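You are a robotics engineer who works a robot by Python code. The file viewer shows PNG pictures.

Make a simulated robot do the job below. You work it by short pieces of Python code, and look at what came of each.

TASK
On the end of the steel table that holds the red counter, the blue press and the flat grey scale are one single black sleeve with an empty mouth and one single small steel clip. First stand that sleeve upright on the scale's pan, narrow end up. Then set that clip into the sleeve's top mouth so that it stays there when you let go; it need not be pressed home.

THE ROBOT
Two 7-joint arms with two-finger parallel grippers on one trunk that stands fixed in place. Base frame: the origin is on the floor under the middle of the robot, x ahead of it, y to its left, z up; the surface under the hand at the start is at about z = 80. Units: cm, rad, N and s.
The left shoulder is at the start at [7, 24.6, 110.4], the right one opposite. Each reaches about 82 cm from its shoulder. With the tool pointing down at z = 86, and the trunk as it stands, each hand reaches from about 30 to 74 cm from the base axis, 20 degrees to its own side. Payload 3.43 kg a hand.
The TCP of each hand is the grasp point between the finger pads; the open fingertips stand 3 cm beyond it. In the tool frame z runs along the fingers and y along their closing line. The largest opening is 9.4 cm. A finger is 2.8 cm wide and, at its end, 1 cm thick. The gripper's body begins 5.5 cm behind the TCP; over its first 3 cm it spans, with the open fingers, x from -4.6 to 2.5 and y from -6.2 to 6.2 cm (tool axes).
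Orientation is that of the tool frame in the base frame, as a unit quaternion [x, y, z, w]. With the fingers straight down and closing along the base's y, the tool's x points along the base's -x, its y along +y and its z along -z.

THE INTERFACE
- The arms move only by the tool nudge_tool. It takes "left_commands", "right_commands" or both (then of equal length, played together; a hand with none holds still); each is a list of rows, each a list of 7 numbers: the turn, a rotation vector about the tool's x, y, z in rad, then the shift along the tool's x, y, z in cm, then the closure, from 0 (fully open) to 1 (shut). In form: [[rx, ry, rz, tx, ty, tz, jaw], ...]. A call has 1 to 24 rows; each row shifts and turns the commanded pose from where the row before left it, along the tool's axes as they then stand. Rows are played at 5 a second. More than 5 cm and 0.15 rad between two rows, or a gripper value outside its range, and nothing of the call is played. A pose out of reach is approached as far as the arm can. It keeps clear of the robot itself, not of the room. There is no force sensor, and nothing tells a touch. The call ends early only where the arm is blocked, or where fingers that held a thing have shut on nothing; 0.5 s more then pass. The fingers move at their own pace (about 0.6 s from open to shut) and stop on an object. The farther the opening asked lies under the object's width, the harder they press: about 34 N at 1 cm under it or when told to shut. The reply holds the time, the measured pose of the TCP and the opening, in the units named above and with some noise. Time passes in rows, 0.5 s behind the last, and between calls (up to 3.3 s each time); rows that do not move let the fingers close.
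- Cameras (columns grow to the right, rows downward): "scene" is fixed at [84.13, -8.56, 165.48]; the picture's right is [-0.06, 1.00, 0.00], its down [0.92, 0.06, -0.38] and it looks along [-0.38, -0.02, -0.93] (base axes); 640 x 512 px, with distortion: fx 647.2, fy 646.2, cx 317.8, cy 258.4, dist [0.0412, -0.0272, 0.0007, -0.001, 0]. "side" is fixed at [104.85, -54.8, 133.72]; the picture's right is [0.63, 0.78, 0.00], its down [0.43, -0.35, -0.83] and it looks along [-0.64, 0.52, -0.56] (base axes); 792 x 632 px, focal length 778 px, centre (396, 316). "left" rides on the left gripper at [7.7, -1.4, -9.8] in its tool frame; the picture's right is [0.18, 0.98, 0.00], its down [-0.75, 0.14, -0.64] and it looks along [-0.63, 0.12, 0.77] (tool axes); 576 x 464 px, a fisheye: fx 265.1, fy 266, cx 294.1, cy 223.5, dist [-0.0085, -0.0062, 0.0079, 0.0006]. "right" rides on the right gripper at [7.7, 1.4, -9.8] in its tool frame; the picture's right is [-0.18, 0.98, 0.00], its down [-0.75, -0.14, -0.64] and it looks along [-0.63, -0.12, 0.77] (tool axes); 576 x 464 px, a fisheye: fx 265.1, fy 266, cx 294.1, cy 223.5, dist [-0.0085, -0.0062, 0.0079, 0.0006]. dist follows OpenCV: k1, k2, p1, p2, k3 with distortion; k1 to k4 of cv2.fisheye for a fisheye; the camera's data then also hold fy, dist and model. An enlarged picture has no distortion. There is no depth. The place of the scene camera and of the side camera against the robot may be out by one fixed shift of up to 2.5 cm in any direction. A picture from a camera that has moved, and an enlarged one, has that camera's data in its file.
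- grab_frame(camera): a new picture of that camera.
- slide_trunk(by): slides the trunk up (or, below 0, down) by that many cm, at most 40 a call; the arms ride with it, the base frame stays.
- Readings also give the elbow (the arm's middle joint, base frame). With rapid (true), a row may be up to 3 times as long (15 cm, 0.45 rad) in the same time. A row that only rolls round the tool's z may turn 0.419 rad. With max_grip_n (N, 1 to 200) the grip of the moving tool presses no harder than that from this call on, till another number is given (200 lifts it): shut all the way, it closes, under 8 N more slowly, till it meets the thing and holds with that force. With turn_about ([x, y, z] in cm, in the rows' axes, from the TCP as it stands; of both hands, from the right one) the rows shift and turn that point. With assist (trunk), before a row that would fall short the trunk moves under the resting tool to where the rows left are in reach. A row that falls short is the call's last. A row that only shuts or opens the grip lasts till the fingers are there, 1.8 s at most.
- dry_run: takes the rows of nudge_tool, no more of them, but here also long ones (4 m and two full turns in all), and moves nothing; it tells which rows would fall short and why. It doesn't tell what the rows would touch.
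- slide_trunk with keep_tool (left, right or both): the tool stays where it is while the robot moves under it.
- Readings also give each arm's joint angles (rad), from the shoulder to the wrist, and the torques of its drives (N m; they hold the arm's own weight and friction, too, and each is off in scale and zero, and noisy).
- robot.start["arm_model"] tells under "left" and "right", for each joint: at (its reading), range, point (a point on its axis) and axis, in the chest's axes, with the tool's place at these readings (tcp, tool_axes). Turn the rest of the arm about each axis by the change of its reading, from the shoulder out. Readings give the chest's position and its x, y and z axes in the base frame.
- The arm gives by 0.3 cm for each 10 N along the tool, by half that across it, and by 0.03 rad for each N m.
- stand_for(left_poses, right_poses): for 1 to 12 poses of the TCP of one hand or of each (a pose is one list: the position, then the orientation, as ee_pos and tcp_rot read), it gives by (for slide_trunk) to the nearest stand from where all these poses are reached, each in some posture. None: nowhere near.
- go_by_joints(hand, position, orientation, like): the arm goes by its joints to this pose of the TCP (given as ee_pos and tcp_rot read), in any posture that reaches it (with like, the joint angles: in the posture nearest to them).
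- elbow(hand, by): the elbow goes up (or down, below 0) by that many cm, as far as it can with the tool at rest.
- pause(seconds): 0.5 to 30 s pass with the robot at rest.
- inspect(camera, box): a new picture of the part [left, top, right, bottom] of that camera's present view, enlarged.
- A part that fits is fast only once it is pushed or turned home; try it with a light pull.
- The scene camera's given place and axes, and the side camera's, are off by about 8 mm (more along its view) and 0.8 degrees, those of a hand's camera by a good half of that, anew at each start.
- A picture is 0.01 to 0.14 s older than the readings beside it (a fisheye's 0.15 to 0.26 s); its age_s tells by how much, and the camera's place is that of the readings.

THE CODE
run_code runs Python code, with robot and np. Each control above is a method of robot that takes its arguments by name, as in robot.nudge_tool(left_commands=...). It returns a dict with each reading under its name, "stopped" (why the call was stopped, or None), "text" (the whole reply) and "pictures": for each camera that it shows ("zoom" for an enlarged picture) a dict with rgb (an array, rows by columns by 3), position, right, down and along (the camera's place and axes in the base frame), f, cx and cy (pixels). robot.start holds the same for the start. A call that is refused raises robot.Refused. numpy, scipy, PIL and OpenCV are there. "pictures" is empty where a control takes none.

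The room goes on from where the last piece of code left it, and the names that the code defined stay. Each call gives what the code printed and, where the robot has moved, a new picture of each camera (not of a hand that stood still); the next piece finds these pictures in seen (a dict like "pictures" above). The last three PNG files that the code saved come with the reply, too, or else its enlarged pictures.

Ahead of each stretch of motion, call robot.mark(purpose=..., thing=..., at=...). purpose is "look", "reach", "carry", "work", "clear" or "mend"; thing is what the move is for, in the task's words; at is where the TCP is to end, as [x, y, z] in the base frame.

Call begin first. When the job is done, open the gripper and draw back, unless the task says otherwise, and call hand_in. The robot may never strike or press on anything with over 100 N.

Request:
begin()

```text
The code runs in /workdir/runs/start0.
t: 0.0
left_ee_pos: [55.43, 13.9, 111.34]
left_tcp_rot: [0.0, 1.0, 0.0, 0.001]
left_grip_width: 9.41
left_joint angles: [2.597, 0.093, 0.435, 1.293, 0.199, -1.656, 0.892]
left_joint torques: [12.87, 4.49, 1.81, -10.43, -0.15, -0.06, -0.09]
left_elbow: [24.09, 26.18, 133.88]
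right_ee_pos: [50.62, -33.7, 102.75]
right_tcp_rot: [0.001, 1.0, 0.0, -0.001]
right_grip_width: 9.4
right_joint angles: [2.068, 1.103, 1.267, 1.693, 1.1, 2.08, 3.007]
right_joint torques: [12.07, -4.76, 9.86, -2.85, -0.1, 0.04, 0.04]
right_elbow: [21.13, -49.2, 117.32]
trunk travel left (down, up): [-68.4, 15.6]
chest position: [0.07, -0.04, 110.45]
chest axes: [[1.0, -0.0004, -0.0002], [0.0004, 1.0, 0.0001], [0.0002, -0.0001, 1.0]]
at 0 s; pictures: scene, right, left, side
```

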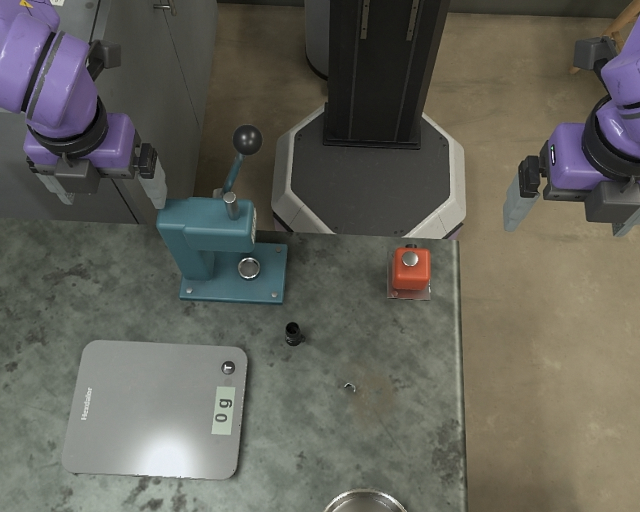

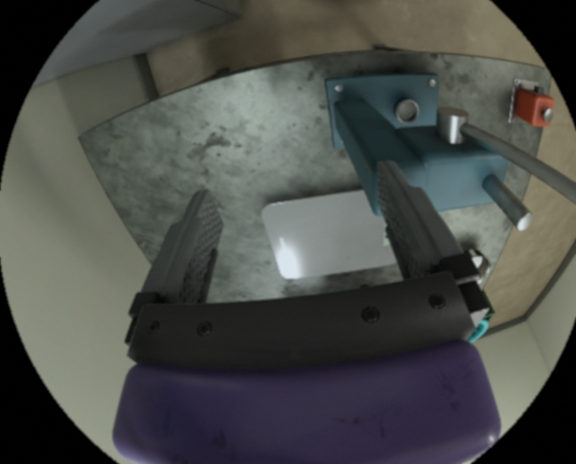

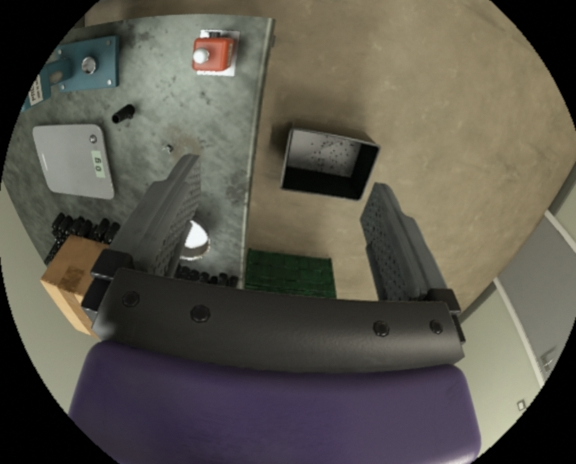

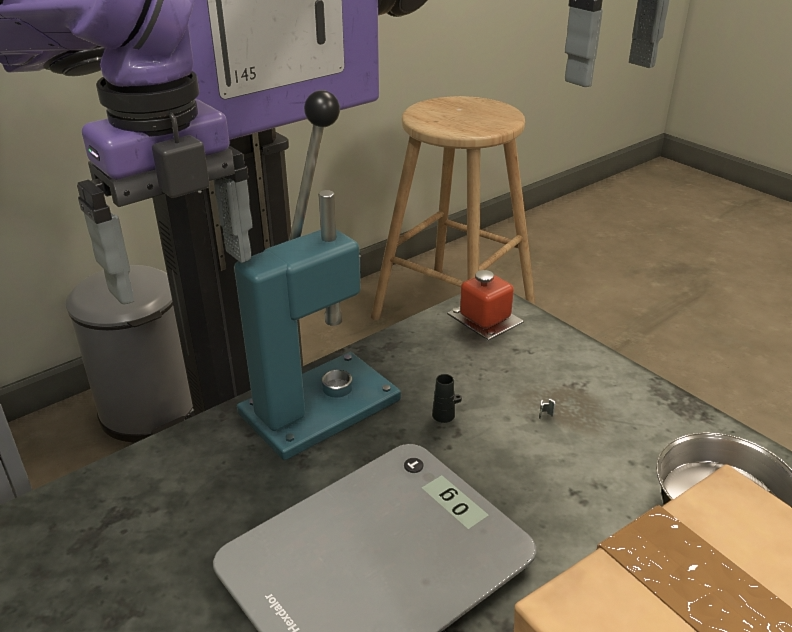

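```python
import cv2, json
from PIL import Image
print(robot.start.keys())
print(json.dumps(robot.start['arm_model'],default=str))
Z={}
def zoom(cam,box,name=None):
    r=robot.inspect(camera=cam,box=box)
    p=r['pictures']['zoom']
    if name: Z[name]=p
    print(name,{k:(v if k!='rgb' else v.shape) for k,v in p.items()})
    return p
zoom('side',[410,360,490,440],'side_sl')
zoom('side',[517,378,577,438],'side_cl')
zoom('scene',[325,362,375,412],'scene_cl')
```

```text
dict_keys(['stopped', 'text', 't', 'left_ee_pos', 'left_tcp_rot', 'left_grip_width', 'left_joint angles', 'left_joint torques', 'left_elbow', 'right_ee_pos', 'right_tcp_rot', 'right_grip_width', 'right_joint angles', 'right_joint torques', 'right_elbow', 'trunk travel left (down, up)', 'chest position', 'chest axes', 'pictures', 'arm_model'])
{"left": {"at": [2.59688, 0.09285, 0.43494, 1.29259, 0.19862, -1.65562, 0.89274], "range": [[-1.15192, 2.96706], [-0.40143, 2.56563], [-2.56563, 2.56563], [0.03491, 2.51327], [-2.86234, 2.86234], [-2.86234, 2.86234], [-3.00197, 3.00197]], "point": [[6.98, 17.72, 0.01], [6.98, 24.64, 0.0], [11.46, 25.45, 7.4], [24.28, 26.08, 23.37], [34.81, 22.64, 24.17], [55.44, 14.05, 19.95], [55.44, 14.05, 14.45]], "axis": [[0.0, -1.0, 0.0001], [-0.8554, 0.0001, 0.518], [-0.5158, -0.0928, -0.8517], [0.3168, 0.903, -0.2902], [-0.907, 0.3779, 0.1856], [-0.6752, -0.5426, 0.4997], [-0.0009, 0.0003, 1.0]], "slides": [false, false, false, false, false, false, false], "tcp": [55.46, 14.04, 0.95], "tool_axes": [[-1.0, 0.0007, -0.0009], [0.0007, 1.0, -0.0003], [0.0009, -0.0003, -1.0]]}, "right": {"at": [2.06891, 1.10287, 1.26624, 1.69262, 1.10043, 2.08043, 3.00633], "range": [[-1.15192, 2.96706], [-0.40143, 2.56563], [-2.56563, 2.56563], [0.03491, 2.51327], [-2.86234, 2.86234], [-2.86234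, 2.86234], [-3.00197, 3.00197]], "point": [[6.98, -17.69, 0.01], [6.98, -24.61, 0.01], [10.43, -32.37, 1.88], [21.1, -49.18, 6.68], [31.54, -45.92, 8.61], [50.56, -33.73, 11.25], [50.56, -33.73, 5.75]], "axis": [[0.0, -1.0, 0.0001], [0.4778, -0.0001, -0.8784], [0.3963, -0.8924, 0.2157], [-0.2208, 0.1354, 0.9659], [0.8364, 0.5356, 0.1161], [0.1178, 0.8582, -0.4997], [0.0001, 0.0005, -1.0]], "slides": [false, false, false, false, false, false, false], "tcp": [50.57, -33.72, -7.75], "tool_axes": [[-1.0, 0.0012, -0.0001], [0.0012, 1.0, 0.0005], [0.0001, 0.0005, -1.0]]}}
side_sl {'position': array([104.85, -54.8 , 133.72]), 'right': array([0.6293, 0.7771, 0.    ]), 'down': array([ 0.435 , -0.3523, -0.8286]), 'along': array([-0.644 ,  0.5215, -0.5598]), 'f': 6145.9, 'cx': -30.6, 'cy': -347.6, 'age_s': 0.037, 'rgb': (632, 792, 3)}
side_cl {'position': array([104.85, -54.8 , 133.72]), 'right': array([0.6293, 0.7771, 0.    ]), 'down': array([ 0.435 , -0.3523, -0.8286]), 'along': array([-0.644 ,  0.5215, -0.5598]), 'f': 8194.6, 'cx': -1194.5, 'cy': -653.1, 'age_s': 0.037, 'rgb': (632, 792, 3)}
scene_cl {'position': array([ 84.13,  -8.56, 165.48]), 'right': array([-0.0624,  0.9981,  0.    ]), 'down': array([ 0.9244,  0.0578, -0.3771]), 'along': array([-0.3764, -0.0235, -0.9262]), 'f': 6647.9, 'cx': -10.5, 'cy': -1064.0, 'age_s': 0.045, 'rgb': (512, 640, 3)}
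at 0 s; pictures: 002_zoom.png, 003_zoom.png, 004_zoom.png
```

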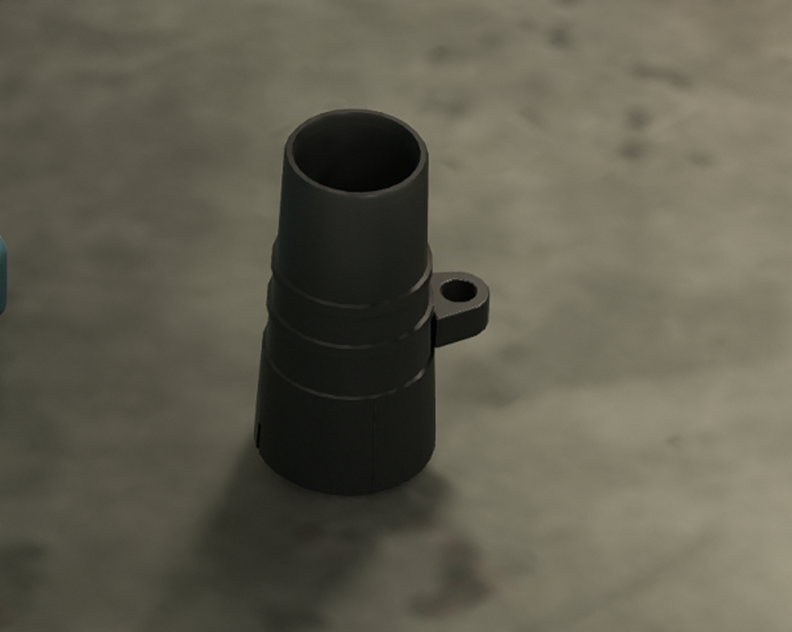

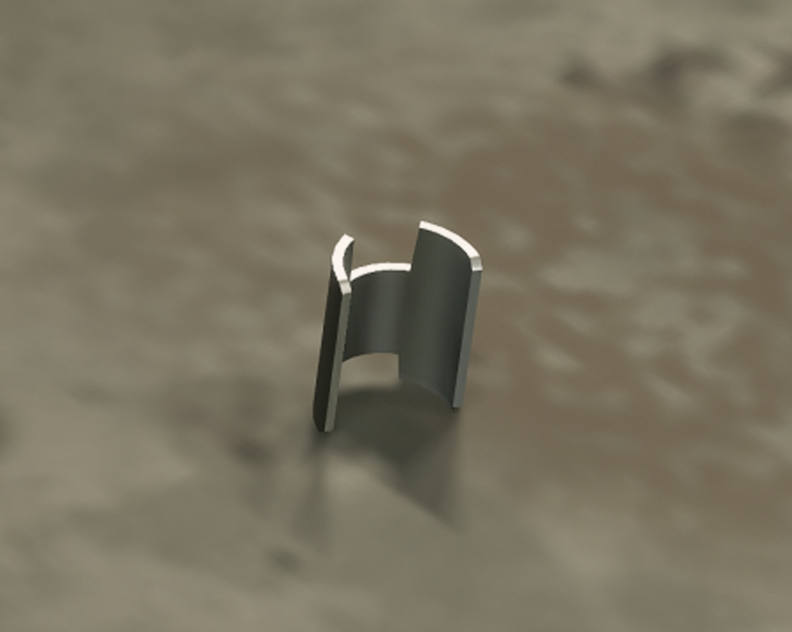

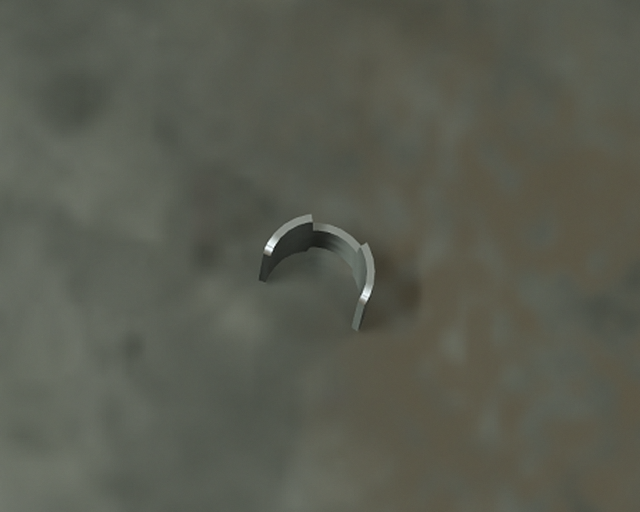

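```python
zoom('scene',[268,309,318,359],'scene_sl')
zoom('left',[95,85,195,165],'left_0')
p=Z['scene_sl']; im=(255*(p['rgb']/255.)**0.5).astype(np.uint8)
Image.fromarray(im).resize((1280,1024),Image.BICUBIC).save('a.png')
p=Z['left_0']; Image.fromarray(p['rgb']).resize((1152,928),Image.BICUBIC).save('b.png')
p=Z['side_sl']; im=(255*(p['rgb']/255.)**0.5).astype(np.uint8)
Image.fromarray(im).resize((1188,948),Image.BICUBIC).save('c.png')
for k,p in robot.start['pictures'].items(): print(k,{k:(v if k!='rgb' else v.shape) for k,v in p.items()})
```

```text
scene_sl {'position': array([ 84.13,  -8.56, 165.48]), 'right': array([-0.0624,  0.9981,  0.    ]), 'down': array([ 0.9244,  0.0578, -0.3771]), 'along': array([-0.3764, -0.0235, -0.9262]), 'f': 6637.1, 'cx': 573.8, 'cy': -519.5, 'age_s': 0.045, 'rgb': (512, 640, 3)}
left_0 {'position': array([ 47.7 ,  12.64, 121.04]), 'right': array([-1.833e-01,  9.830e-01,  2.000e-04]), 'down': array([0.7529, 0.1402, 0.6431]), 'along': array([ 0.6322,  0.1181, -0.7658]), 'f': 848.0, 'cx': 914.9, 'cy': 704.7, 'age_s': 0.231, 'rgb': (576, 576, 3)}
scene {'position': array([ 84.13,  -8.56, 165.48]), 'right': array([-0.0624,  0.9981,  0.    ]), 'down': array([ 0.9244,  0.0578, -0.3771]), 'along': array([-0.3764, -0.0235, -0.9262]), 'f': 647.2, 'cx': 317.8, 'cy': 258.4, 'fy': 646.2, 'dist': array([ 0.0412, -0.0272,  0.0007, -0.001 ,  0.    ]), 'model': 'radial', 'age_s': 0.045, 'rgb': (512, 640, 3)}
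right {'position': array([ 42.93, -32.38, 112.54]), 'right': array([ 1.860e-01,  9.825e-01, -1.000e-04]), 'down': array([ 0.7529, -0.1425,  0.6426]), 'along': array([ 0.6313, -0.1196, -0.7663]), 'f': 265.1, 'cx': 294.1, 'cy': 223.5, 'fy': 266.0, 'dist': array([-0.0085, -0.0062,  0.0079,  0.0006]), 'model': 'fisheye', 'age_s': 0.224, 'rgb': (464, 576, 3)}
left {'position': array([ 47.7 ,  12.64, 121.04]), 'right': array([-1.833e-01,  9.830e-01,  2.000e-04]), 'down': array([0.7529, 0.1402, 0.6431]), 'along': array([ 0.6322,  0.1181, -0.7658]), 'f': 265.1, 'cx': 294.1, 'cy': 223.5, 'fy': 266.0, 'dist': array([-0.0085, -0.0062,  0.0079,  0.0006]), 'model': 'fisheye', 'age_s': 0.231, 'rgb': (464, 576, 3)}
side {'position': array([104.85, -54.8 , 133.72]), 'right': array([0.6293, 0.7771, 0.    ]), 'down': array([ 0.435 , -0.3523, -0.8286]), 'along': array([-0.644 ,  0.5215, -0.5598]), 'f': 778.0, 'cx': 396.0, 'cy': 316.0, 'age_s': 0.037, 'rgb': (632, 792, 3)}
at 0 s; pictures: a.png, b.png, c.png
```

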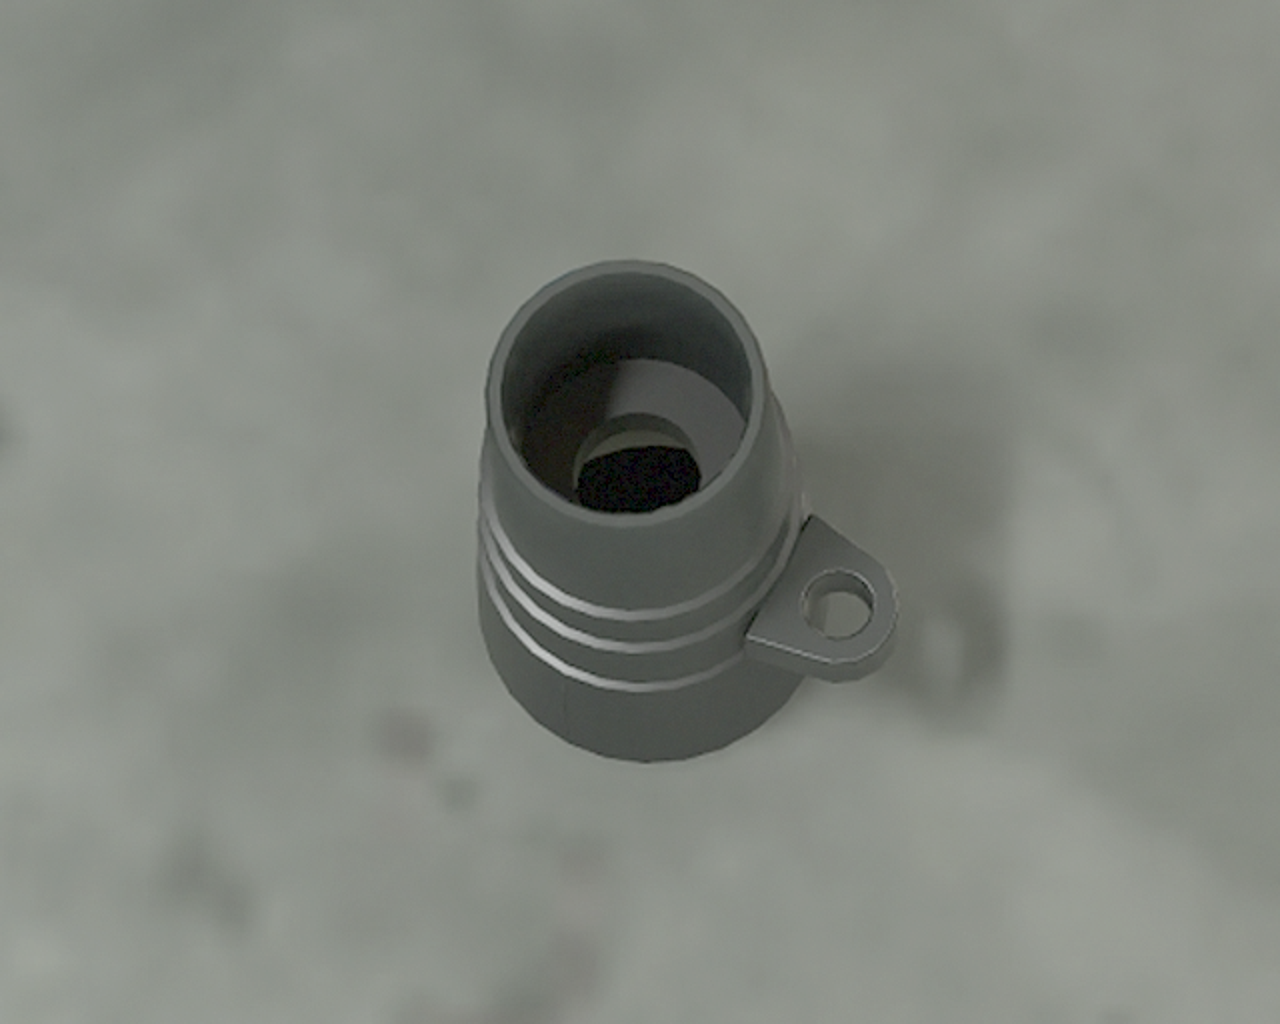

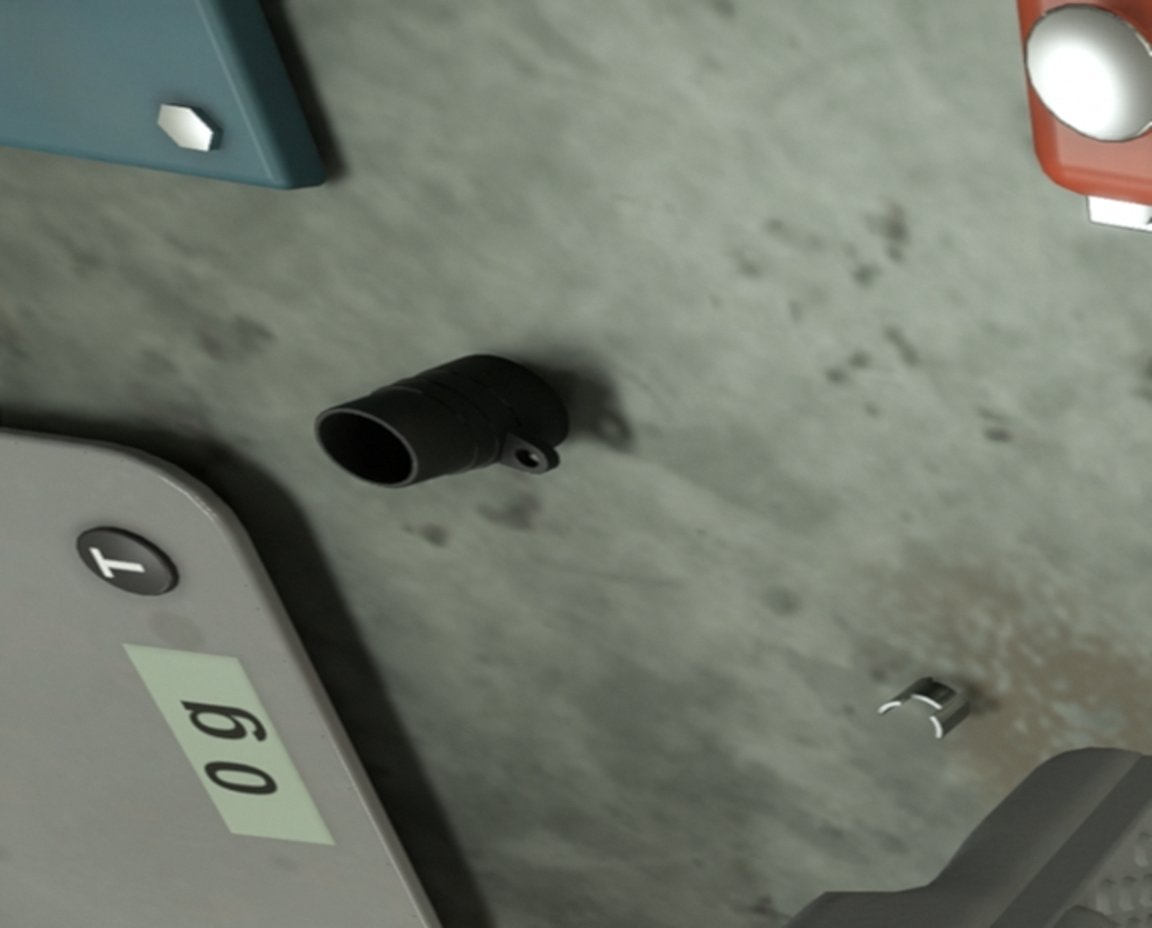

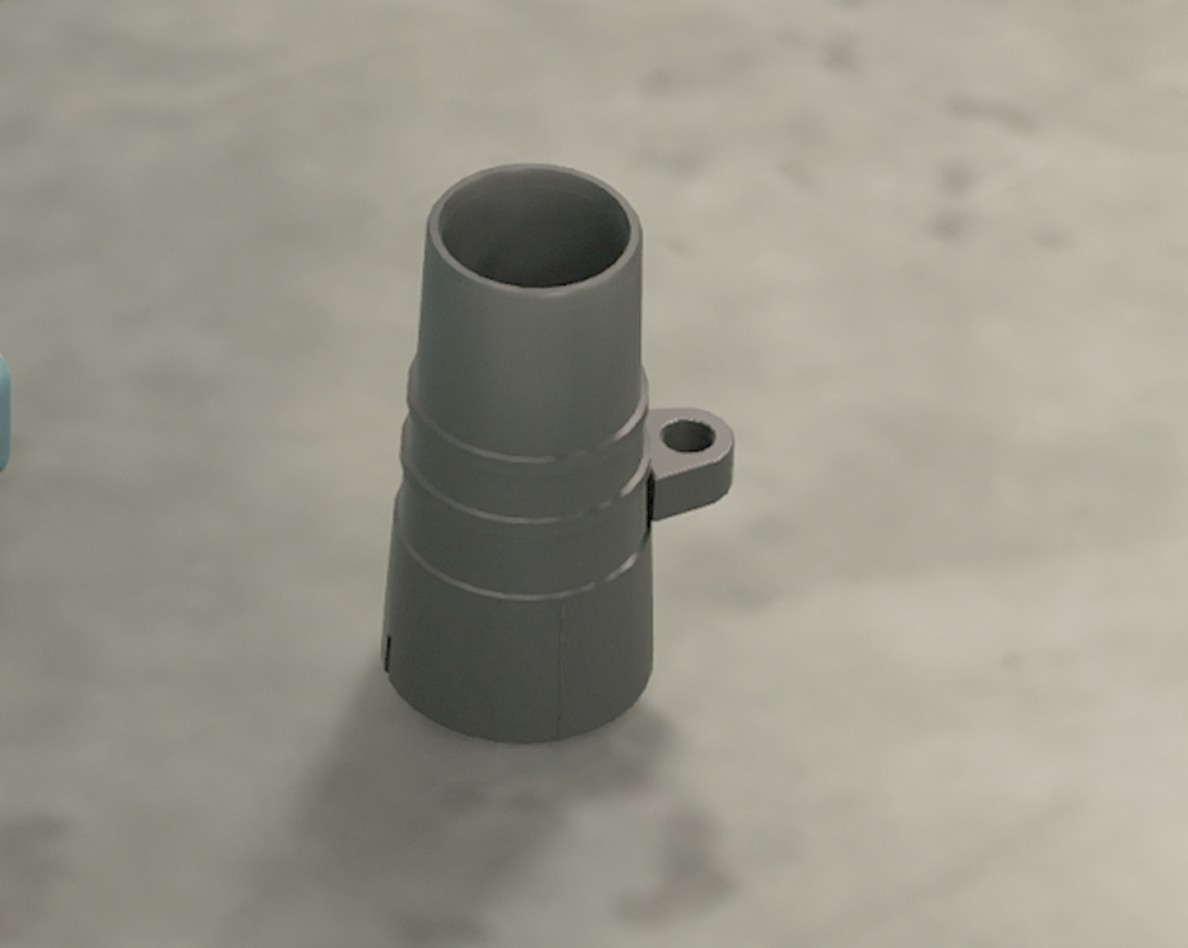

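```python
from scipy.spatial.transform import Rotation as Rot
from scipy.optimize import least_squares
np.set_printoptions(precision=3,suppress=True,linewidth=150)
def camR(p):
    M=np.array([p['right'],p['down'],p['along']],float).T
    u,s,vt=np.linalg.svd(M); return u@vt
def norm_xy(p,uv):
    K=np.array([[p['f'],0,p['cx']],[0,p.get('fy',p['f']),p['cy']],[0,0,1]])
    a=np.array(uv,float).reshape(1,1,2)
    if p.get('model')=='fisheye': return cv2.fisheye.undistortPoints(a,K,np.array(p['dist'])).ravel()
    if p.get('model')=='radial': return cv2.undistortPoints(a,K,np.array(p['dist'])).ravel()
    return np.array([(uv[0]-p['cx'])/p['f'],(uv[1]-p['cy'])/p['f']])
def ray(p,uv):
    d=camR(p)@np.r_[norm_xy(p,uv),1]; return np.array(p['position'],float),d/np.linalg.norm(d)
def atz(p,uv,z):
    o,d=ray(p,uv); return o+d*(z-o[2])/d[2]
def tri(obs):
    A=np.zeros((3,3));b=np.zeros(3);rs=[ray(p,uv) for p,uv in obs]
    for o,d in rs:
        P=np.eye(3)-np.outer(d,d);A+=P;b+=P@o
    X=np.linalg.solve(A,b)
    return X,[round(float(np.linalg.norm(np.cross(X-o,d))),2) for o,d in rs]
def proj(p,X):
    X=np.atleast_2d(X); c=(X-np.array(p['position']))@camR(p)
    K=np.array([[p['f'],0,p['cx']],[0,p.get('fy',p['f']),p['cy']],[0,0,1]])
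    if p.get('model')=='fisheye': return cv2.fisheye.projectPoints(c.reshape(-1,1,3),np.zeros(3),np.zeros(3),K,np.array(p['dist']))[0].reshape(-1,2)
    if p.get('model')=='radial': return cv2.projectPoints(c.reshape(-1,1,3),np.zeros(3),np.zeros(3),K,np.array(p['dist']))[0].reshape(-1,2)
    return c[:,:2]/c[:,2:]*p['f']+[p['cx'],p['cy']]
S0=robot.start['pictures']
print('top',tri([(Z['scene_sl'],(313,196.5)),(Z['side_sl'],(356.5,152.5))]),tri([(Z['scene_sl'],(313,196.5)),(Z['side_sl'],(356.5,152.5)),(Z['left_0'],(183,223.5))]))
print('bot',tri([(Z['scene_sl'],(324,303)),(Z['side_sl'],(345,438))]))
for a,b in [((268,252),(345,291)),((262,281),(329,431)),((364,298),(477,268)),((356,330),(457,407))]:
    print('clip',tri([(Z['scene_cl'],a),(Z['side_cl'],b)]))
zoom('scene',[160,230,320,450],'scene_a')
zoom('side',[270,330,510,540],'side_a')
zoom('left',[40,25,150,190],'left_a')
```

```text
top (array([ 61.406, -13.284,  85.698]), [0.11, 0.11]) (array([ 60.371, -13.135,  84.626]), [0.81, 0.61, 1.02])
bot (array([ 61.497, -13.314,  81.069]), [0.14, 0.14])
clip (array([67.931, -6.112, 82.835]), [0.02, 0.02])
clip (array([67.967, -6.117, 81.107]), [0.01, 0.01])
clip (array([68.451, -4.882, 82.82 ]), [0.02, 0.02])
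clip (array([68.51 , -4.904, 81.11 ]), [0.01, 0.01])
scene_a {'position': array([ 84.13,  -8.56, 165.48]), 'right': array([-0.062,  0.998,  0.   ]), 'down': array([ 0.924,  0.058, -0.377]), 'along': array([-0.376, -0.024, -0.926]), 'f': 1508.9, 'cx': 500.6, 'cy': 66.3, 'age_s': 0.045, 'rgb': (512, 640, 3)}
side_a {'position': array([104.85, -54.8 , 133.72]), 'right': array([0.629, 0.777, 0.   ]), 'down': array([ 0.435, -0.352, -0.829]), 'along': array([-0.644,  0.521, -0.56 ]), 'f': 2341.3, 'cx': 414.1, 'cy': -42.1, 'age_s': 0.037, 'rgb': (632, 792, 3)}
left_a {'position': array([ 47.7 ,  12.64, 121.04]), 'right': array([-0.183,  0.983,  0.   ]), 'down': array([0.753, 0.14 , 0.643]), 'along': array([ 0.632,  0.118, -0.766]), 'f': 287.5, 'cx': 616.4, 'cy': 616.4, 'age_s': 0.231, 'rgb': (576, 576, 3)}
at 0 s; pictures: 007_zoom.png, 008_zoom.png, 009_zoom.png
```

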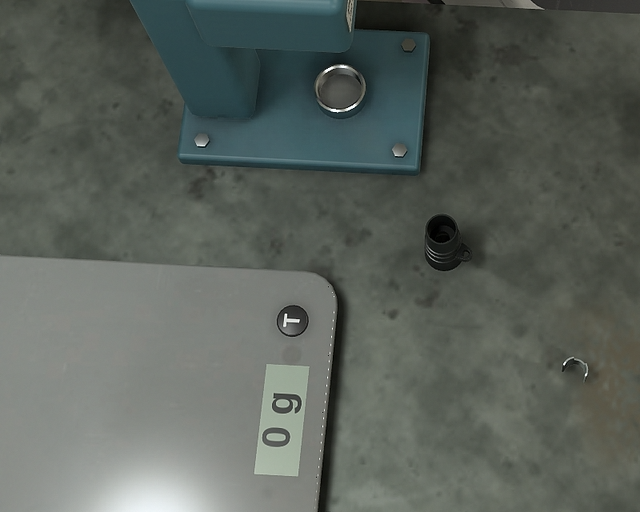

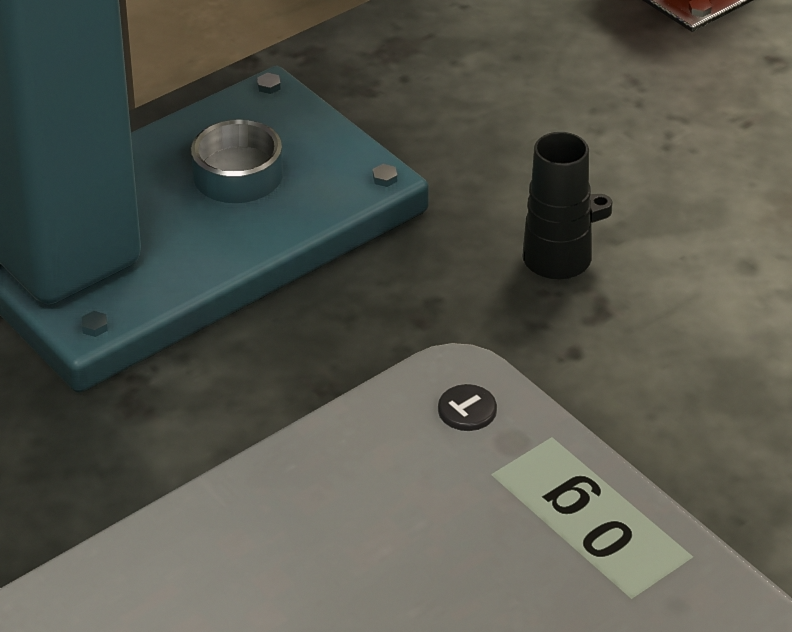

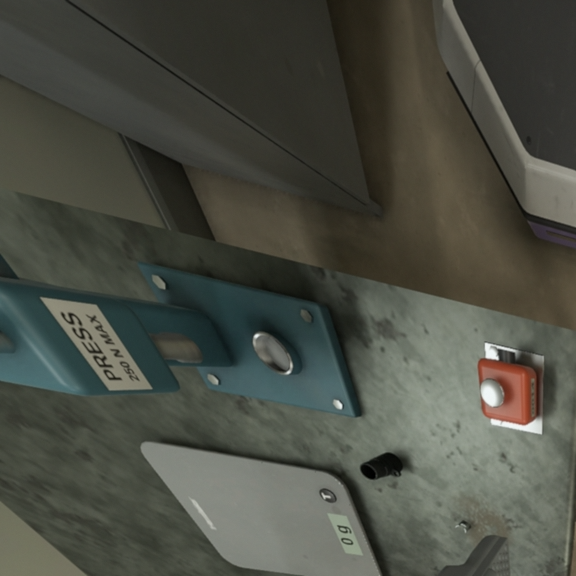

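```python
zoom('side',[550,0,680,100],'side_lf')
zoom('scene',[490,140,640,260],'scene_lf')
zoom('right',[315,60,455,160],'right_a')
```

```text
side_lf {'position': array([104.85, -54.8 , 133.72]), 'right': array([0.629, 0.777, 0.   ]), 'down': array([ 0.435, -0.352, -0.829]), 'along': array([-0.644,  0.521, -0.56 ]), 'f': 4739.6, 'cx': -938.2, 'cy': 1925.2, 'age_s': 0.037, 'rgb': (632, 792, 3)}
scene_lf {'position': array([ 84.13,  -8.56, 165.48]), 'right': array([-0.062,  0.998,  0.   ]), 'down': array([ 0.924,  0.058, -0.377]), 'along': array([-0.376, -0.024, -0.926]), 'f': 2767.0, 'cx': -731.1, 'cy': 505.3, 'age_s': 0.045, 'rgb': (512, 640, 3)}
right_a {'position': array([ 42.93, -32.38, 112.54]), 'right': array([ 0.186,  0.983, -0.   ]), 'down': array([ 0.753, -0.142,  0.643]), 'along': array([ 0.631, -0.12 , -0.766]), 'f': 766.9, 'cx': -62.1, 'cy': 704.2, 'age_s': 0.224, 'rgb': (576, 576, 3)}
at 0 s; pictures: 010_zoom.png, 011_zoom.png, 012_zoom.png
```

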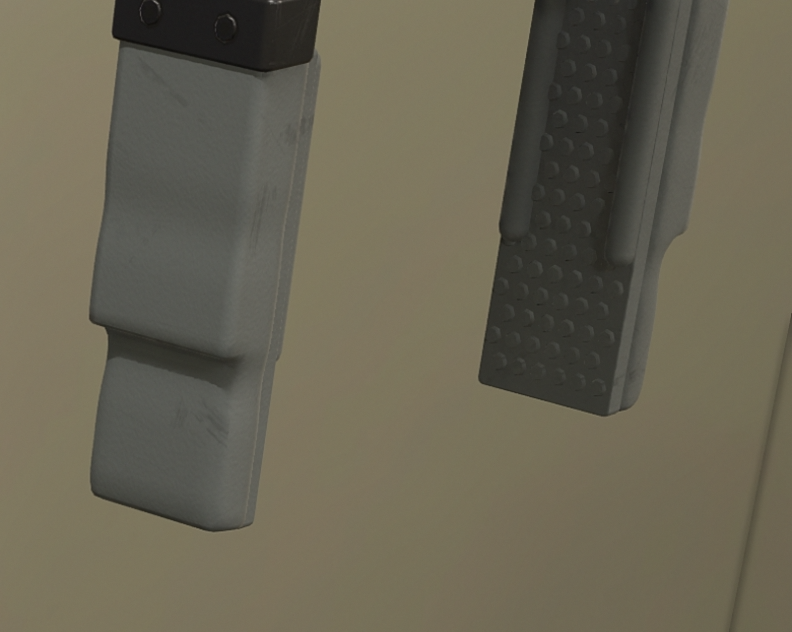

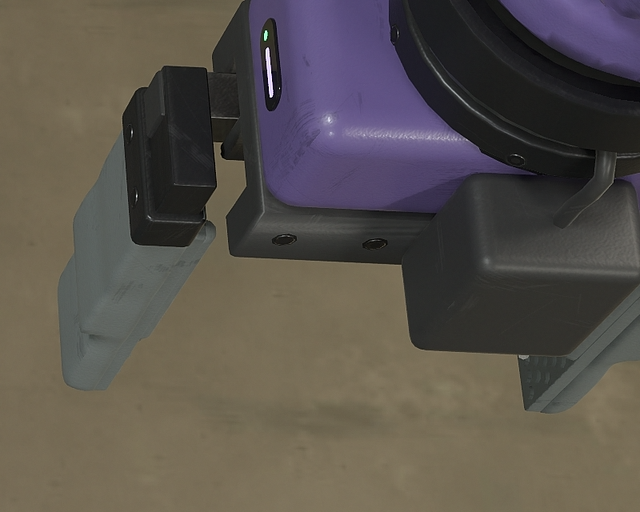

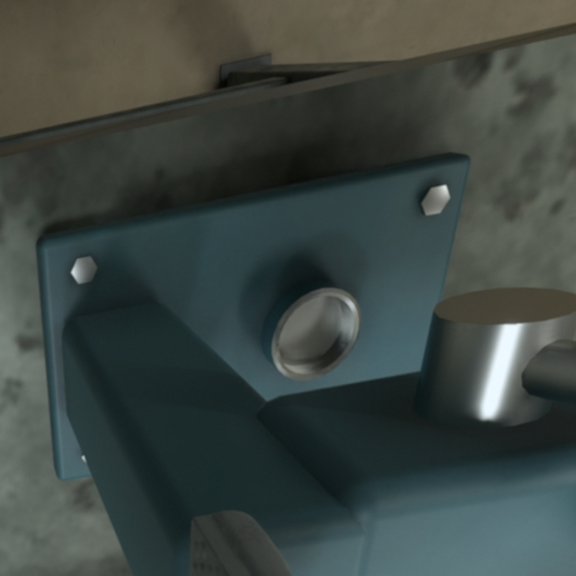

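```python
zoom('side',[70,140,280,310],'side_rf')
zoom('scene',[20,110,180,230],'scene_rf')
zoom('left',[130,130,450,330],'left_f')
```

```text
side_rf {'position': array([104.85, -54.8 , 133.72]), 'right': array([0.629, 0.777, 0.   ]), 'down': array([ 0.435, -0.352, -0.829]), 'along': array([-0.644,  0.521, -0.56 ]), 'f': 2892.2, 'cx': 1217.6, 'cy': 654.3, 'age_s': 0.037, 'rgb': (632, 792, 3)}
scene_rf {'position': array([ 84.13,  -8.56, 165.48]), 'right': array([-0.062,  0.998,  0.   ]), 'down': array([ 0.924,  0.058, -0.377]), 'along': array([-0.376, -0.024, -0.926]), 'f': 2622.4, 'cx': 1196.0, 'cy': 613.3, 'age_s': 0.045, 'rgb': (512, 640, 3)}
left_f {'position': array([ 47.7 ,  12.64, 121.04]), 'right': array([-0.183,  0.983,  0.   ]), 'down': array([0.753, 0.14 , 0.643]), 'along': array([ 0.632,  0.118, -0.766]), 'f': 387.6, 'cx': 297.7, 'cy': 274.7, 'age_s': 0.231, 'rgb': (576, 576, 3)}
at 0 s; pictures: 013_zoom.png, 014_zoom.png, 015_zoom.png
```

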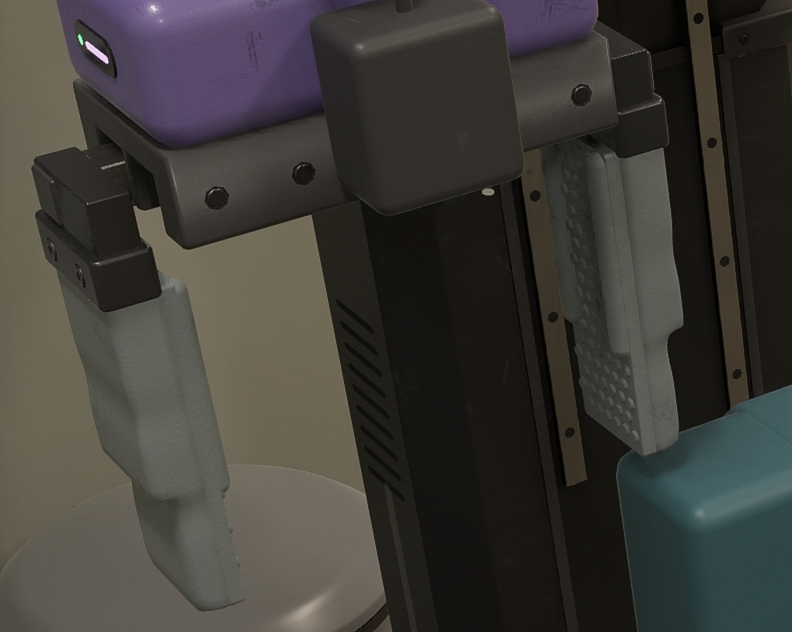

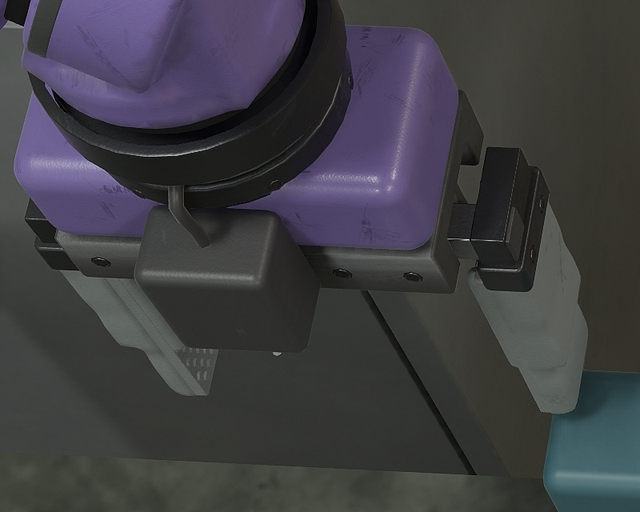

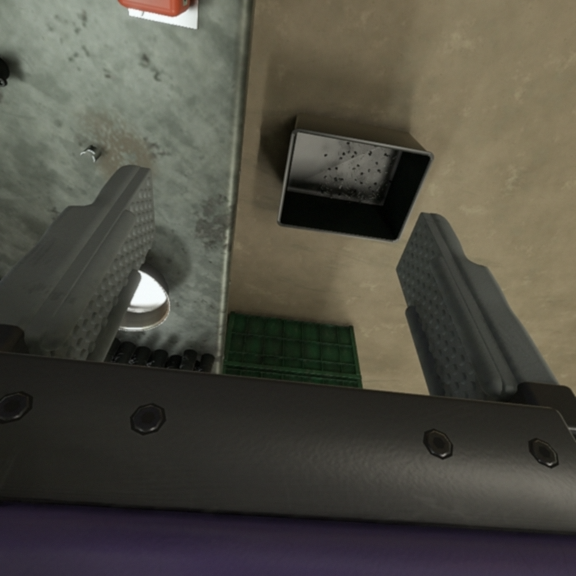

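```python
def pose_of(r,h): return np.array(r[h+'_ee_pos'],float),Rot.from_quat(r[h+'_tcp_rot'])
PZ={k:robot.start for k in Z}   # readings per picture
def camname(n): return n.split('_')[0]
CI={'scene':0,'side':1,'left':2,'right':3}
CAL=np.zeros((4,6))
def corr(p,cam,cal=None):
    cal=CAL if cal is None else cal
    c=cal[CI[cam]];R=camR(p);q=dict(p)
    q['position']=np.array(p['position'])+R@c[:3]
    R2=R@Rot.from_rotvec(c[3:]).as_matrix()
    q['right'],q['down'],q['along']=R2.T
    return q
PTS={
'bA':[('scene_a',(399.5,150)),('side_a',(385,173)),('left_0',(92,63.5)),('left_a',(337,405))],
'bB':[('scene_a',(408.5,45)),('side_a',(268.5,80)),('left_a',(306,315)),('right_a',(436,200))],
'bC':[('scene_a',(202,140)),('side_a',(94,320)),('left_a',(213,380))],
'bD':[('left_a',(159,282)),('right_a',(84,270))],
'nest':[('scene_a',(340,87.5)),('side_a',(236.5,147)),('right_a',(316,334)),('left_a',(272,353))],
'd1':[('scene_a',(266,364.5)),('side_a',(491.5,474)),('left_0',(61,321.5))],
'd2':[('scene_a',(308.5,366)),('side_a',(553,437.5)),('left_0',(119,329))],
'd3':[('scene_a',(299,476.5)),('side_a',(693,557)),('left_0',(167.5,422.5))],
'd4':[('scene_a',(254.5,474.5)),('side_a',(632,599)),('left_0',(115.5,416))],
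'top':[('scene_sl',(313,196.5)),('side_sl',(356.5,152.5)),('left_0',(183,223.5))],
'c1':[('scene_cl',(268,252)),('side_cl',(345,291)),('left_0',(440,356.5))],
'c2':[('scene_cl',(364,298)),('side_cl',(477,268)),('left_0',(469,368.5))],
'c1b':[('scene_cl',(262,281)),('side_cl',(329,431))],
'c2b':[('scene_cl',(356,330)),('side_cl',(457,407))],
}
FING=[('side_lf','left',(1,1),(479,382)),('side_lf','left',(-1,1),(607,416)),('side_lf','left',(-1,-1),(253,524)),
('scene_lf','left',(-1,1),(526,410)),('scene_lf','left',(-1,-1),(107,388)),
('left_f','left',(1,-1),(151,168)),('left_f','left',(-1,-1),(155,231)),('left_f','left',(1,1),(420,213)),('left_f','left',(-1,1),(397,268)),
('side_rf','right',(1,1),(586,414)),('side_rf','right',(-1,1),(643,455)),('side_rf','right',(-1,-1),(244,600)),
('scene_rf','right',(-1,-1),(208,394)),('scene_rf','right',(-1,1),(541,411))]
def BA(verbose=True):
    global CAL,XP,FG
    names=list(PTS)
    X0=[tri([(corr(Z[n],camname(n)),uv) for n,uv in PTS[k]])[0] for k in names]
    x0=np.r_[CAL.ravel(),1.3,0,3,np.ravel(X0)]
    def f(x,det=False):
        cal=x[:24].reshape(4,6);w,dy,zt=x[24:27];X=x[27:].reshape(-1,3)
        C={n:corr(Z[n],camname(n),cal) for n in Z}
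        res=[];lab=[]
        def add(n,P,uv,s,l):
            p=C[n];d=(P-p['position'])@p['along']
            e=(proj(p,P)[0]-uv)*d/p['f']
            res.extend(e/np.hypot(s,d/p['f']));lab.append((l,n,e))
        for k,P in zip(names,X):
            for n,uv in PTS[k]: add(n,P,uv,0.02 if camname(n) in('scene','side') else 0.05,k)
        for n,h,(sx,sy),uv in FING:
            t,R=pose_of(PZ[n],h)
            add(n,t+R.apply([sx*w,sy*(PZ[n][h+'_grip_width']/2+dy),zt]),uv,0.06,(sx,sy))
        if det: return lab
        sh=[camR(S0[c])@cal[CI[c],:3] for c in('scene','side')]
        res.extend((sh[0]-sh[1])/0.9);res.extend((sh[0]+sh[1])/2/1.5)
        res.extend(cal[:2,3:].ravel()/0.01);res.extend(cal[2:,:3].ravel()/0.3);res.extend(cal[2:,3:].ravel()/0.006)
        res.extend([(w-1.3)/0.3,dy/0.1,(zt-3)/0.1])
        return np.array(res)
    s=least_squares(f,x0,loss='soft_l1',f_scale=2)
    CAL=s.x[:24].reshape(4,6);FG=s.x[24:27];XP=dict(zip(names,s.x[27:].reshape(-1,3)))
    print(CAL,FG,s.cost)
    for k in XP: print(k,XP[k])
    if verbose:
        for l in f(s.x,True):
            if np.linalg.norm(l[2])>0.07: print(l)
BA()
```

```text
[[ 3.972  0.542  0.968  0.013 -0.053  0.005]
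 [-1.207  2.861  2.46   0.034  0.011  0.015]
 [ 0.604 -0.533 -0.96  -0.033  0.003 -0.048]
 [ 0.251  0.249 -0.014 -0.002  0.007 -0.003]] [1.34  0.16  3.025] 530.250231542277
bA [ 56.337 -16.769  83.326]
bB [ 49.467 -16.867  83.396]
bC [ 55.833 -28.289  83.167]
bD [ 49.536 -28.18   83.405]
nest [ 52.654 -20.512  84.13 ]
d1 [ 67.927 -22.981  82.433]
d2 [ 67.92  -20.614  82.36 ]
d3 [ 73.503 -20.554  81.956]
d4 [ 73.554 -22.944  82.043]
top [ 60.811 -13.7    85.371]
c1 [67.124 -6.608 82.298]
c2 [67.625 -5.376 82.246]
c1b [67.205 -6.713 80.764]
c2b [67.728 -5.503 80.731]
('bA', 'scene_a', array([-0.097,  0.614]))
('bA', 'side_a', array([ 0.436, -0.012]))
('bA', 'left_0', array([-0.041, -0.403]))
('bA', 'left_a', array([ 0.003, -1.048]))
('bB', 'scene_a', array([-0.021,  0.293]))
('bB', 'left_a', array([-0.169, -1.066]))
('bC', 'scene_a', array([-0.003,  0.123]))
('bC', 'left_a', array([-0.083, -2.305]))
('bD', 'left_a', array([ 0.085, -1.669]))
('bD', 'right_a', array([0.007, 0.101]))
('nest', 'scene_a', array([-0.079,  0.273]))
('nest', 'left_a', array([-0.025, -1.445]))
('d1', 'scene_a', array([-0.008, -0.322]))
('d1', 'left_0', array([0.034, 0.182]))
('d2', 'scene_a', array([ 0.   , -0.238]))
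('d2', 'left_0', array([0.041, 0.376]))
('d3', 'scene_a', array([-0.069, -0.527]))
('d3', 'left_0', array([0.157, 1.19 ]))
('d4', 'scene_a', array([-0.052, -0.554]))
('d4', 'left_0', array([0.122, 1.061]))
('top', 'left_0', array([ 0.13 , -0.072]))
('c1', 'left_0', array([-0.097,  1.599]))
('c2', 'left_0', array([-0.103,  1.792]))
((-1, -1), 'side_lf', array([-0.008, -0.119]))
((-1, 1), 'scene_lf', array([0.837, 0.013]))
((1, -1), 'left_f', array([ 0.179, -0.155]))
((-1, -1), 'left_f', array([ 0.087, -0.325]))
((1, 1), 'left_f', array([-0.568,  0.177]))
((-1, 1), 'left_f', array([-0.694, -0.042]))
((-1, 1), 'side_rf', array([ 0.07 , -0.024]))
((-1, -1), 'side_rf', array([-0.297,  0.012]))
((-1, -1), 'scene_rf', array([-0.02 ,  0.069]))
at 0 s; pictures: none, as the robot has not moved
```

```python
for k in PTS:
    PTS[k]=[(n,(uv[0],uv[1]*2*576/928)) if n=='left_0' else (n,uv) for n,uv in PTS[k]]
CAL=np.zeros((4,6));BA()
```

```text
[[ 0.426 -0.234 -0.666  0.    -0.004  0.009]
 [ 0.112  0.38   0.627 -0.002 -0.003  0.   ]
 [ 0.297 -0.217  0.374 -0.001 -0.002  0.004]
 [ 0.139 -0.417 -0.33   0.006  0.004 -0.003]] [1.317 0.056 2.958] 12.127045049464277
bA [ 55.543 -16.31   81.958]
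bB [ 48.772 -16.311  81.955]
bC [ 55.555 -28.028  82.016]
bD [ 48.757 -28.035  81.957]
nest [ 52.117 -20.069  82.853]
d1 [ 68.583 -22.636  82.207]
d2 [ 68.58  -20.248  82.173]
d3 [ 74.516 -20.235  82.189]
d4 [ 74.538 -22.622  82.205]
top [ 61.069 -13.291  84.953]
c1 [67.698 -6.111 82.106]
c2 [68.227 -4.873 82.086]
c1b [67.744 -6.131 80.393]
c2b [68.291 -4.909 80.387]
('bA', 'left_a', array([ 0.047, -0.072]))
('bB', 'left_a', array([-0.012,  0.084]))
at 0 s; pictures: none, as the robot has not moved
```

```python
def C(n): return corr(Z[n],camname(n))
def circ(P):
    P=np.array(P)[:,:2];A=np.c_[2*P,np.ones(len(P))];s=np.linalg.lstsq(A,(P**2).sum(1),rcond=None)[0]
    r=np.sqrt(s[2]+s[:2]@s[:2]);return s[:2],r,np.linalg.norm(P-s[:2],axis=1)-r
zt=84.953
p=C('scene_sl')
print('outer',circ([atz(p,np.array(u)/2,zt) for u in [(486,393),(767,393),(626,260),(626,527)]]))
print('inner',circ([atz(p,np.array(u)/2,zt) for u in [(501,393),(752,393),(626,273),(626,513)]]))
for z in [84,83.8,83.6,83.4,83.2,83,82.8,82.6]:
    print(z,np.linalg.norm(atz(p,(632/2,359/2),z)[:2]-XP['top'][:2]))
print('base',circ([atz(p,np.array(u)/2,80.35) for u in [(478,610),(520,710),(648,762),(750,727),(803,672)]]))
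print('ear',tri([(p,(838/2,604/2)),(C('side_sl'),(458,291))]))
p=C('scene_cl');im=p['rgb'][190:350,230:410]
Image.fromarray(im).resize((1080,960),Image.BICUBIC).save('a.png')
im=Z['side_cl']['rgb'][200:450,280:510]
Image.fromarray(im).resize((920,1000),Image.BICUBIC).save('b.png')
sc=corr(S0['scene'],'scene');sd=corr(S0['side'],'side')
for u in [(84,339),(250,347),(238,480),(59,472)]: print('scale',atz(sc,u,82.2))
print('ball',tri([(sc,(247,139)),(sd,(322,108))]))
print('ram',tri([(sc,(230,197)),(sd,(327,194))]))
print('head',tri([(sc,(251,233)),(sd,(358,247))]))
print('counter',tri([(sc,(410,259)),(sd,(484,274))]))
print('bowl',atz(sc,(366,490),85),atz(sd,(660,465),85))
print('box',atz(sd,(727,467),92),atz(sd,(517,603),92))
```

```text
outer (array([ 61.067, -13.291]), np.float64(0.8822147829768086), array([ 0.008,  0.008, -0.008, -0.008]))
inner (array([ 61.065, -13.291]), np.float64(0.7904890476106816), array([ 0.004,  0.004, -0.004, -0.004]))
84 0.5008804494926851
83.8 0.5591366054799904
83.6 0.6174830363998765
83.4 0.675896363835284
83.2 0.7343606244891933
83 0.7928645512978816
82.8 0.8513999673241914
82.6 0.909960795729538
base (array([ 61.126, -13.334]), np.float64(1.1505175328212287), array([-0.007,  0.011, -0.002, -0.012,  0.01 ]))
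ear (array([ 61.682, -11.984,  82.418]), [0.01, 0.01])
scale [ 63.201 -40.997  82.2  ]
scale [ 63.16  -18.892  82.2  ]
scale [ 79.807 -18.735  82.2  ]
scale [ 79.969 -40.74   82.2  ]
ball (array([ 48.539, -17.697, 109.842]), [0.02, 0.02])
ram (array([ 51.961, -19.92 , 103.5  ]), [0.02, 0.02])
head (array([ 53.766, -18.016,  98.275]), [0.02, 0.02])
counter (array([51.168,  1.654, 86.683]), [0.1, 0.1])
bowl [80.237 -3.228 85.   ] [81.428 -6.812 85.   ]
box [ 88.012 -10.132  92.   ] [ 86.374 -30.396  92.   ]
at 0 s; pictures: a.png, b.png
```

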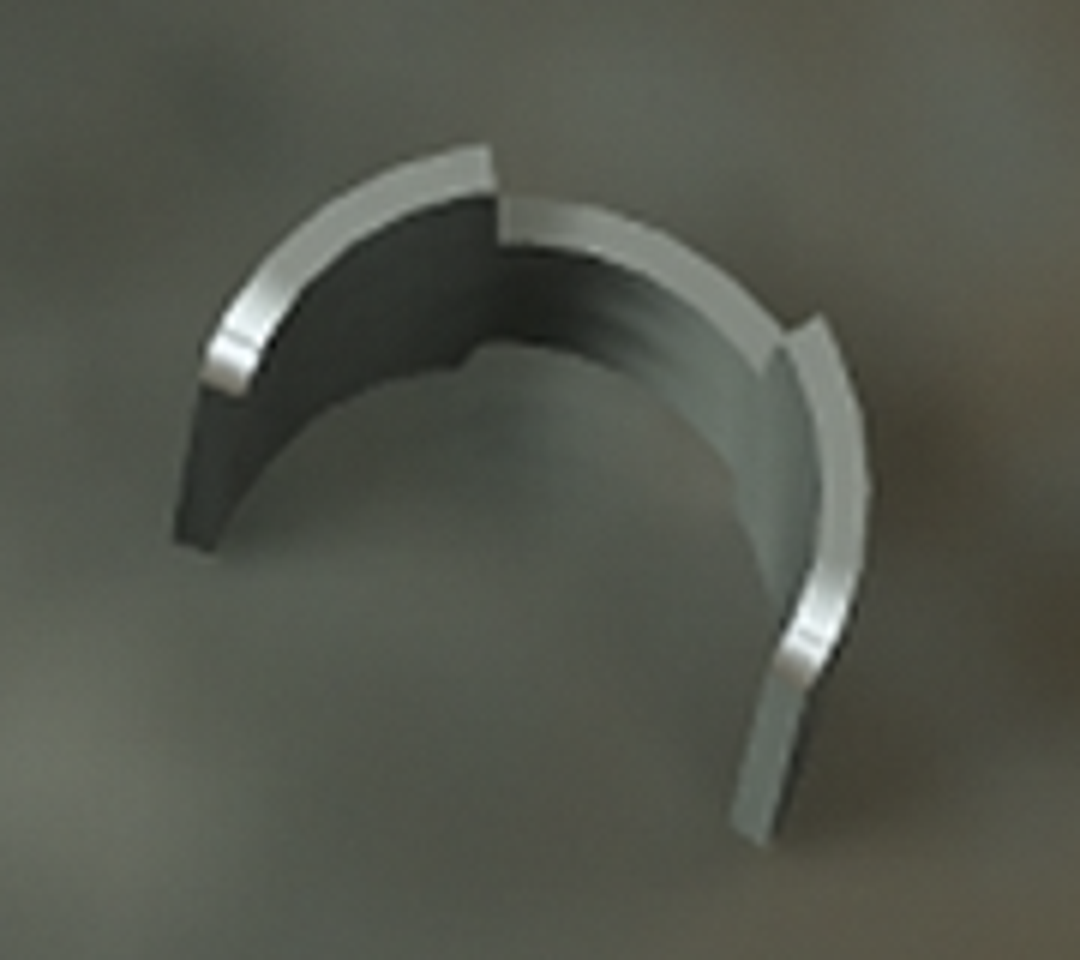

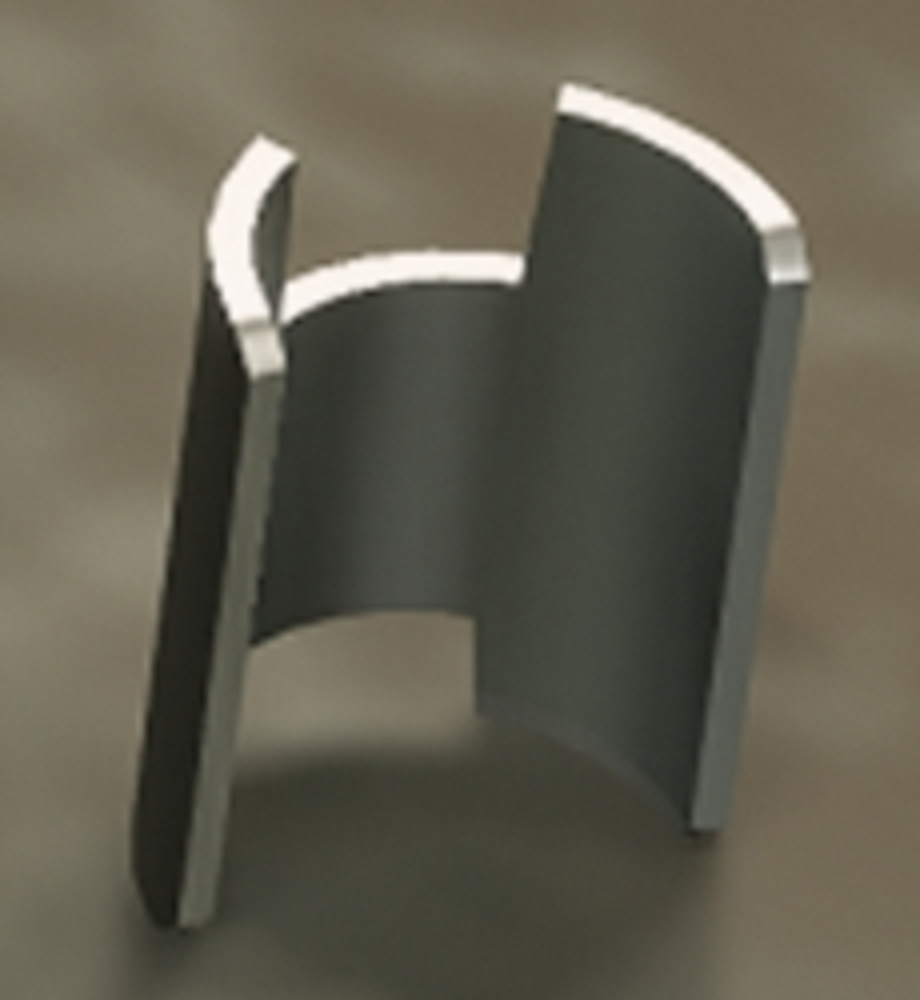

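```python
p=C('scene_cl');q=C('side_cl')
fa=lambda u:(230+(u[0]+.5)/6-.5,190+(u[1]+.5)/6-.5)
fb=lambda u:(280+(u[0]+.5)/4-.5,200+(u[1]+.5)/4-.5)
for a,b in [((489,144),(262,134)),((497,192),(298,159)),((824,314),(566,83)),((785,343),(557,110)),((173,541),(180,924)),((767,847),(720,829))]:
    print(tri([(p,fa(a)),(q,fb(b))]))
zc=82.14
print('outer',circ([atz(p,fa(u),zc) for u in [(489,144),(400,165),(310,218),(220,328),(824,314),(860,410),(869,500),(856,590),(835,638)]]))
print('inner',circ([atz(p,fa(u),zc) for u in [(497,192),(400,217),(320,272),(265,345),(785,343),(815,430),(820,520),(790,625)]]))
print('ends',atz(p,fa((200,378)),zc-.1),atz(p,fa((812,688)),zc-.1))
```

```text
(array([67.207, -5.59 , 82.22 ]), [0.0, 0.0])
(array([67.304, -5.568, 82.194]), [0.0, 0.0])
(array([67.525, -4.872, 82.205]), [0.0, 0.0])
(array([67.582, -4.955, 82.199]), [0.01, 0.01])
(array([67.732, -6.18 , 80.416]), [0.0, 0.0])
(array([68.303, -4.888, 80.387]), [0.01, 0.01])
outer (array([67.9  , -5.479]), np.float64(0.7183047927046166), array([-0.001, -0.001, -0.002,  0.003,  0.004, -0.001, -0.002,  0.002, -0.002]))
inner (array([67.904, -5.48 ]), np.float64(0.6198811716828286), array([-0.001, -0.   , -0.   ,  0.001,  0.004, -0.002, -0.002,  0.001]))
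ends [67.698 -6.174 82.04 ] [68.278 -4.864 82.04 ]
at 0 s; pictures: none, as the robot has not moved
```

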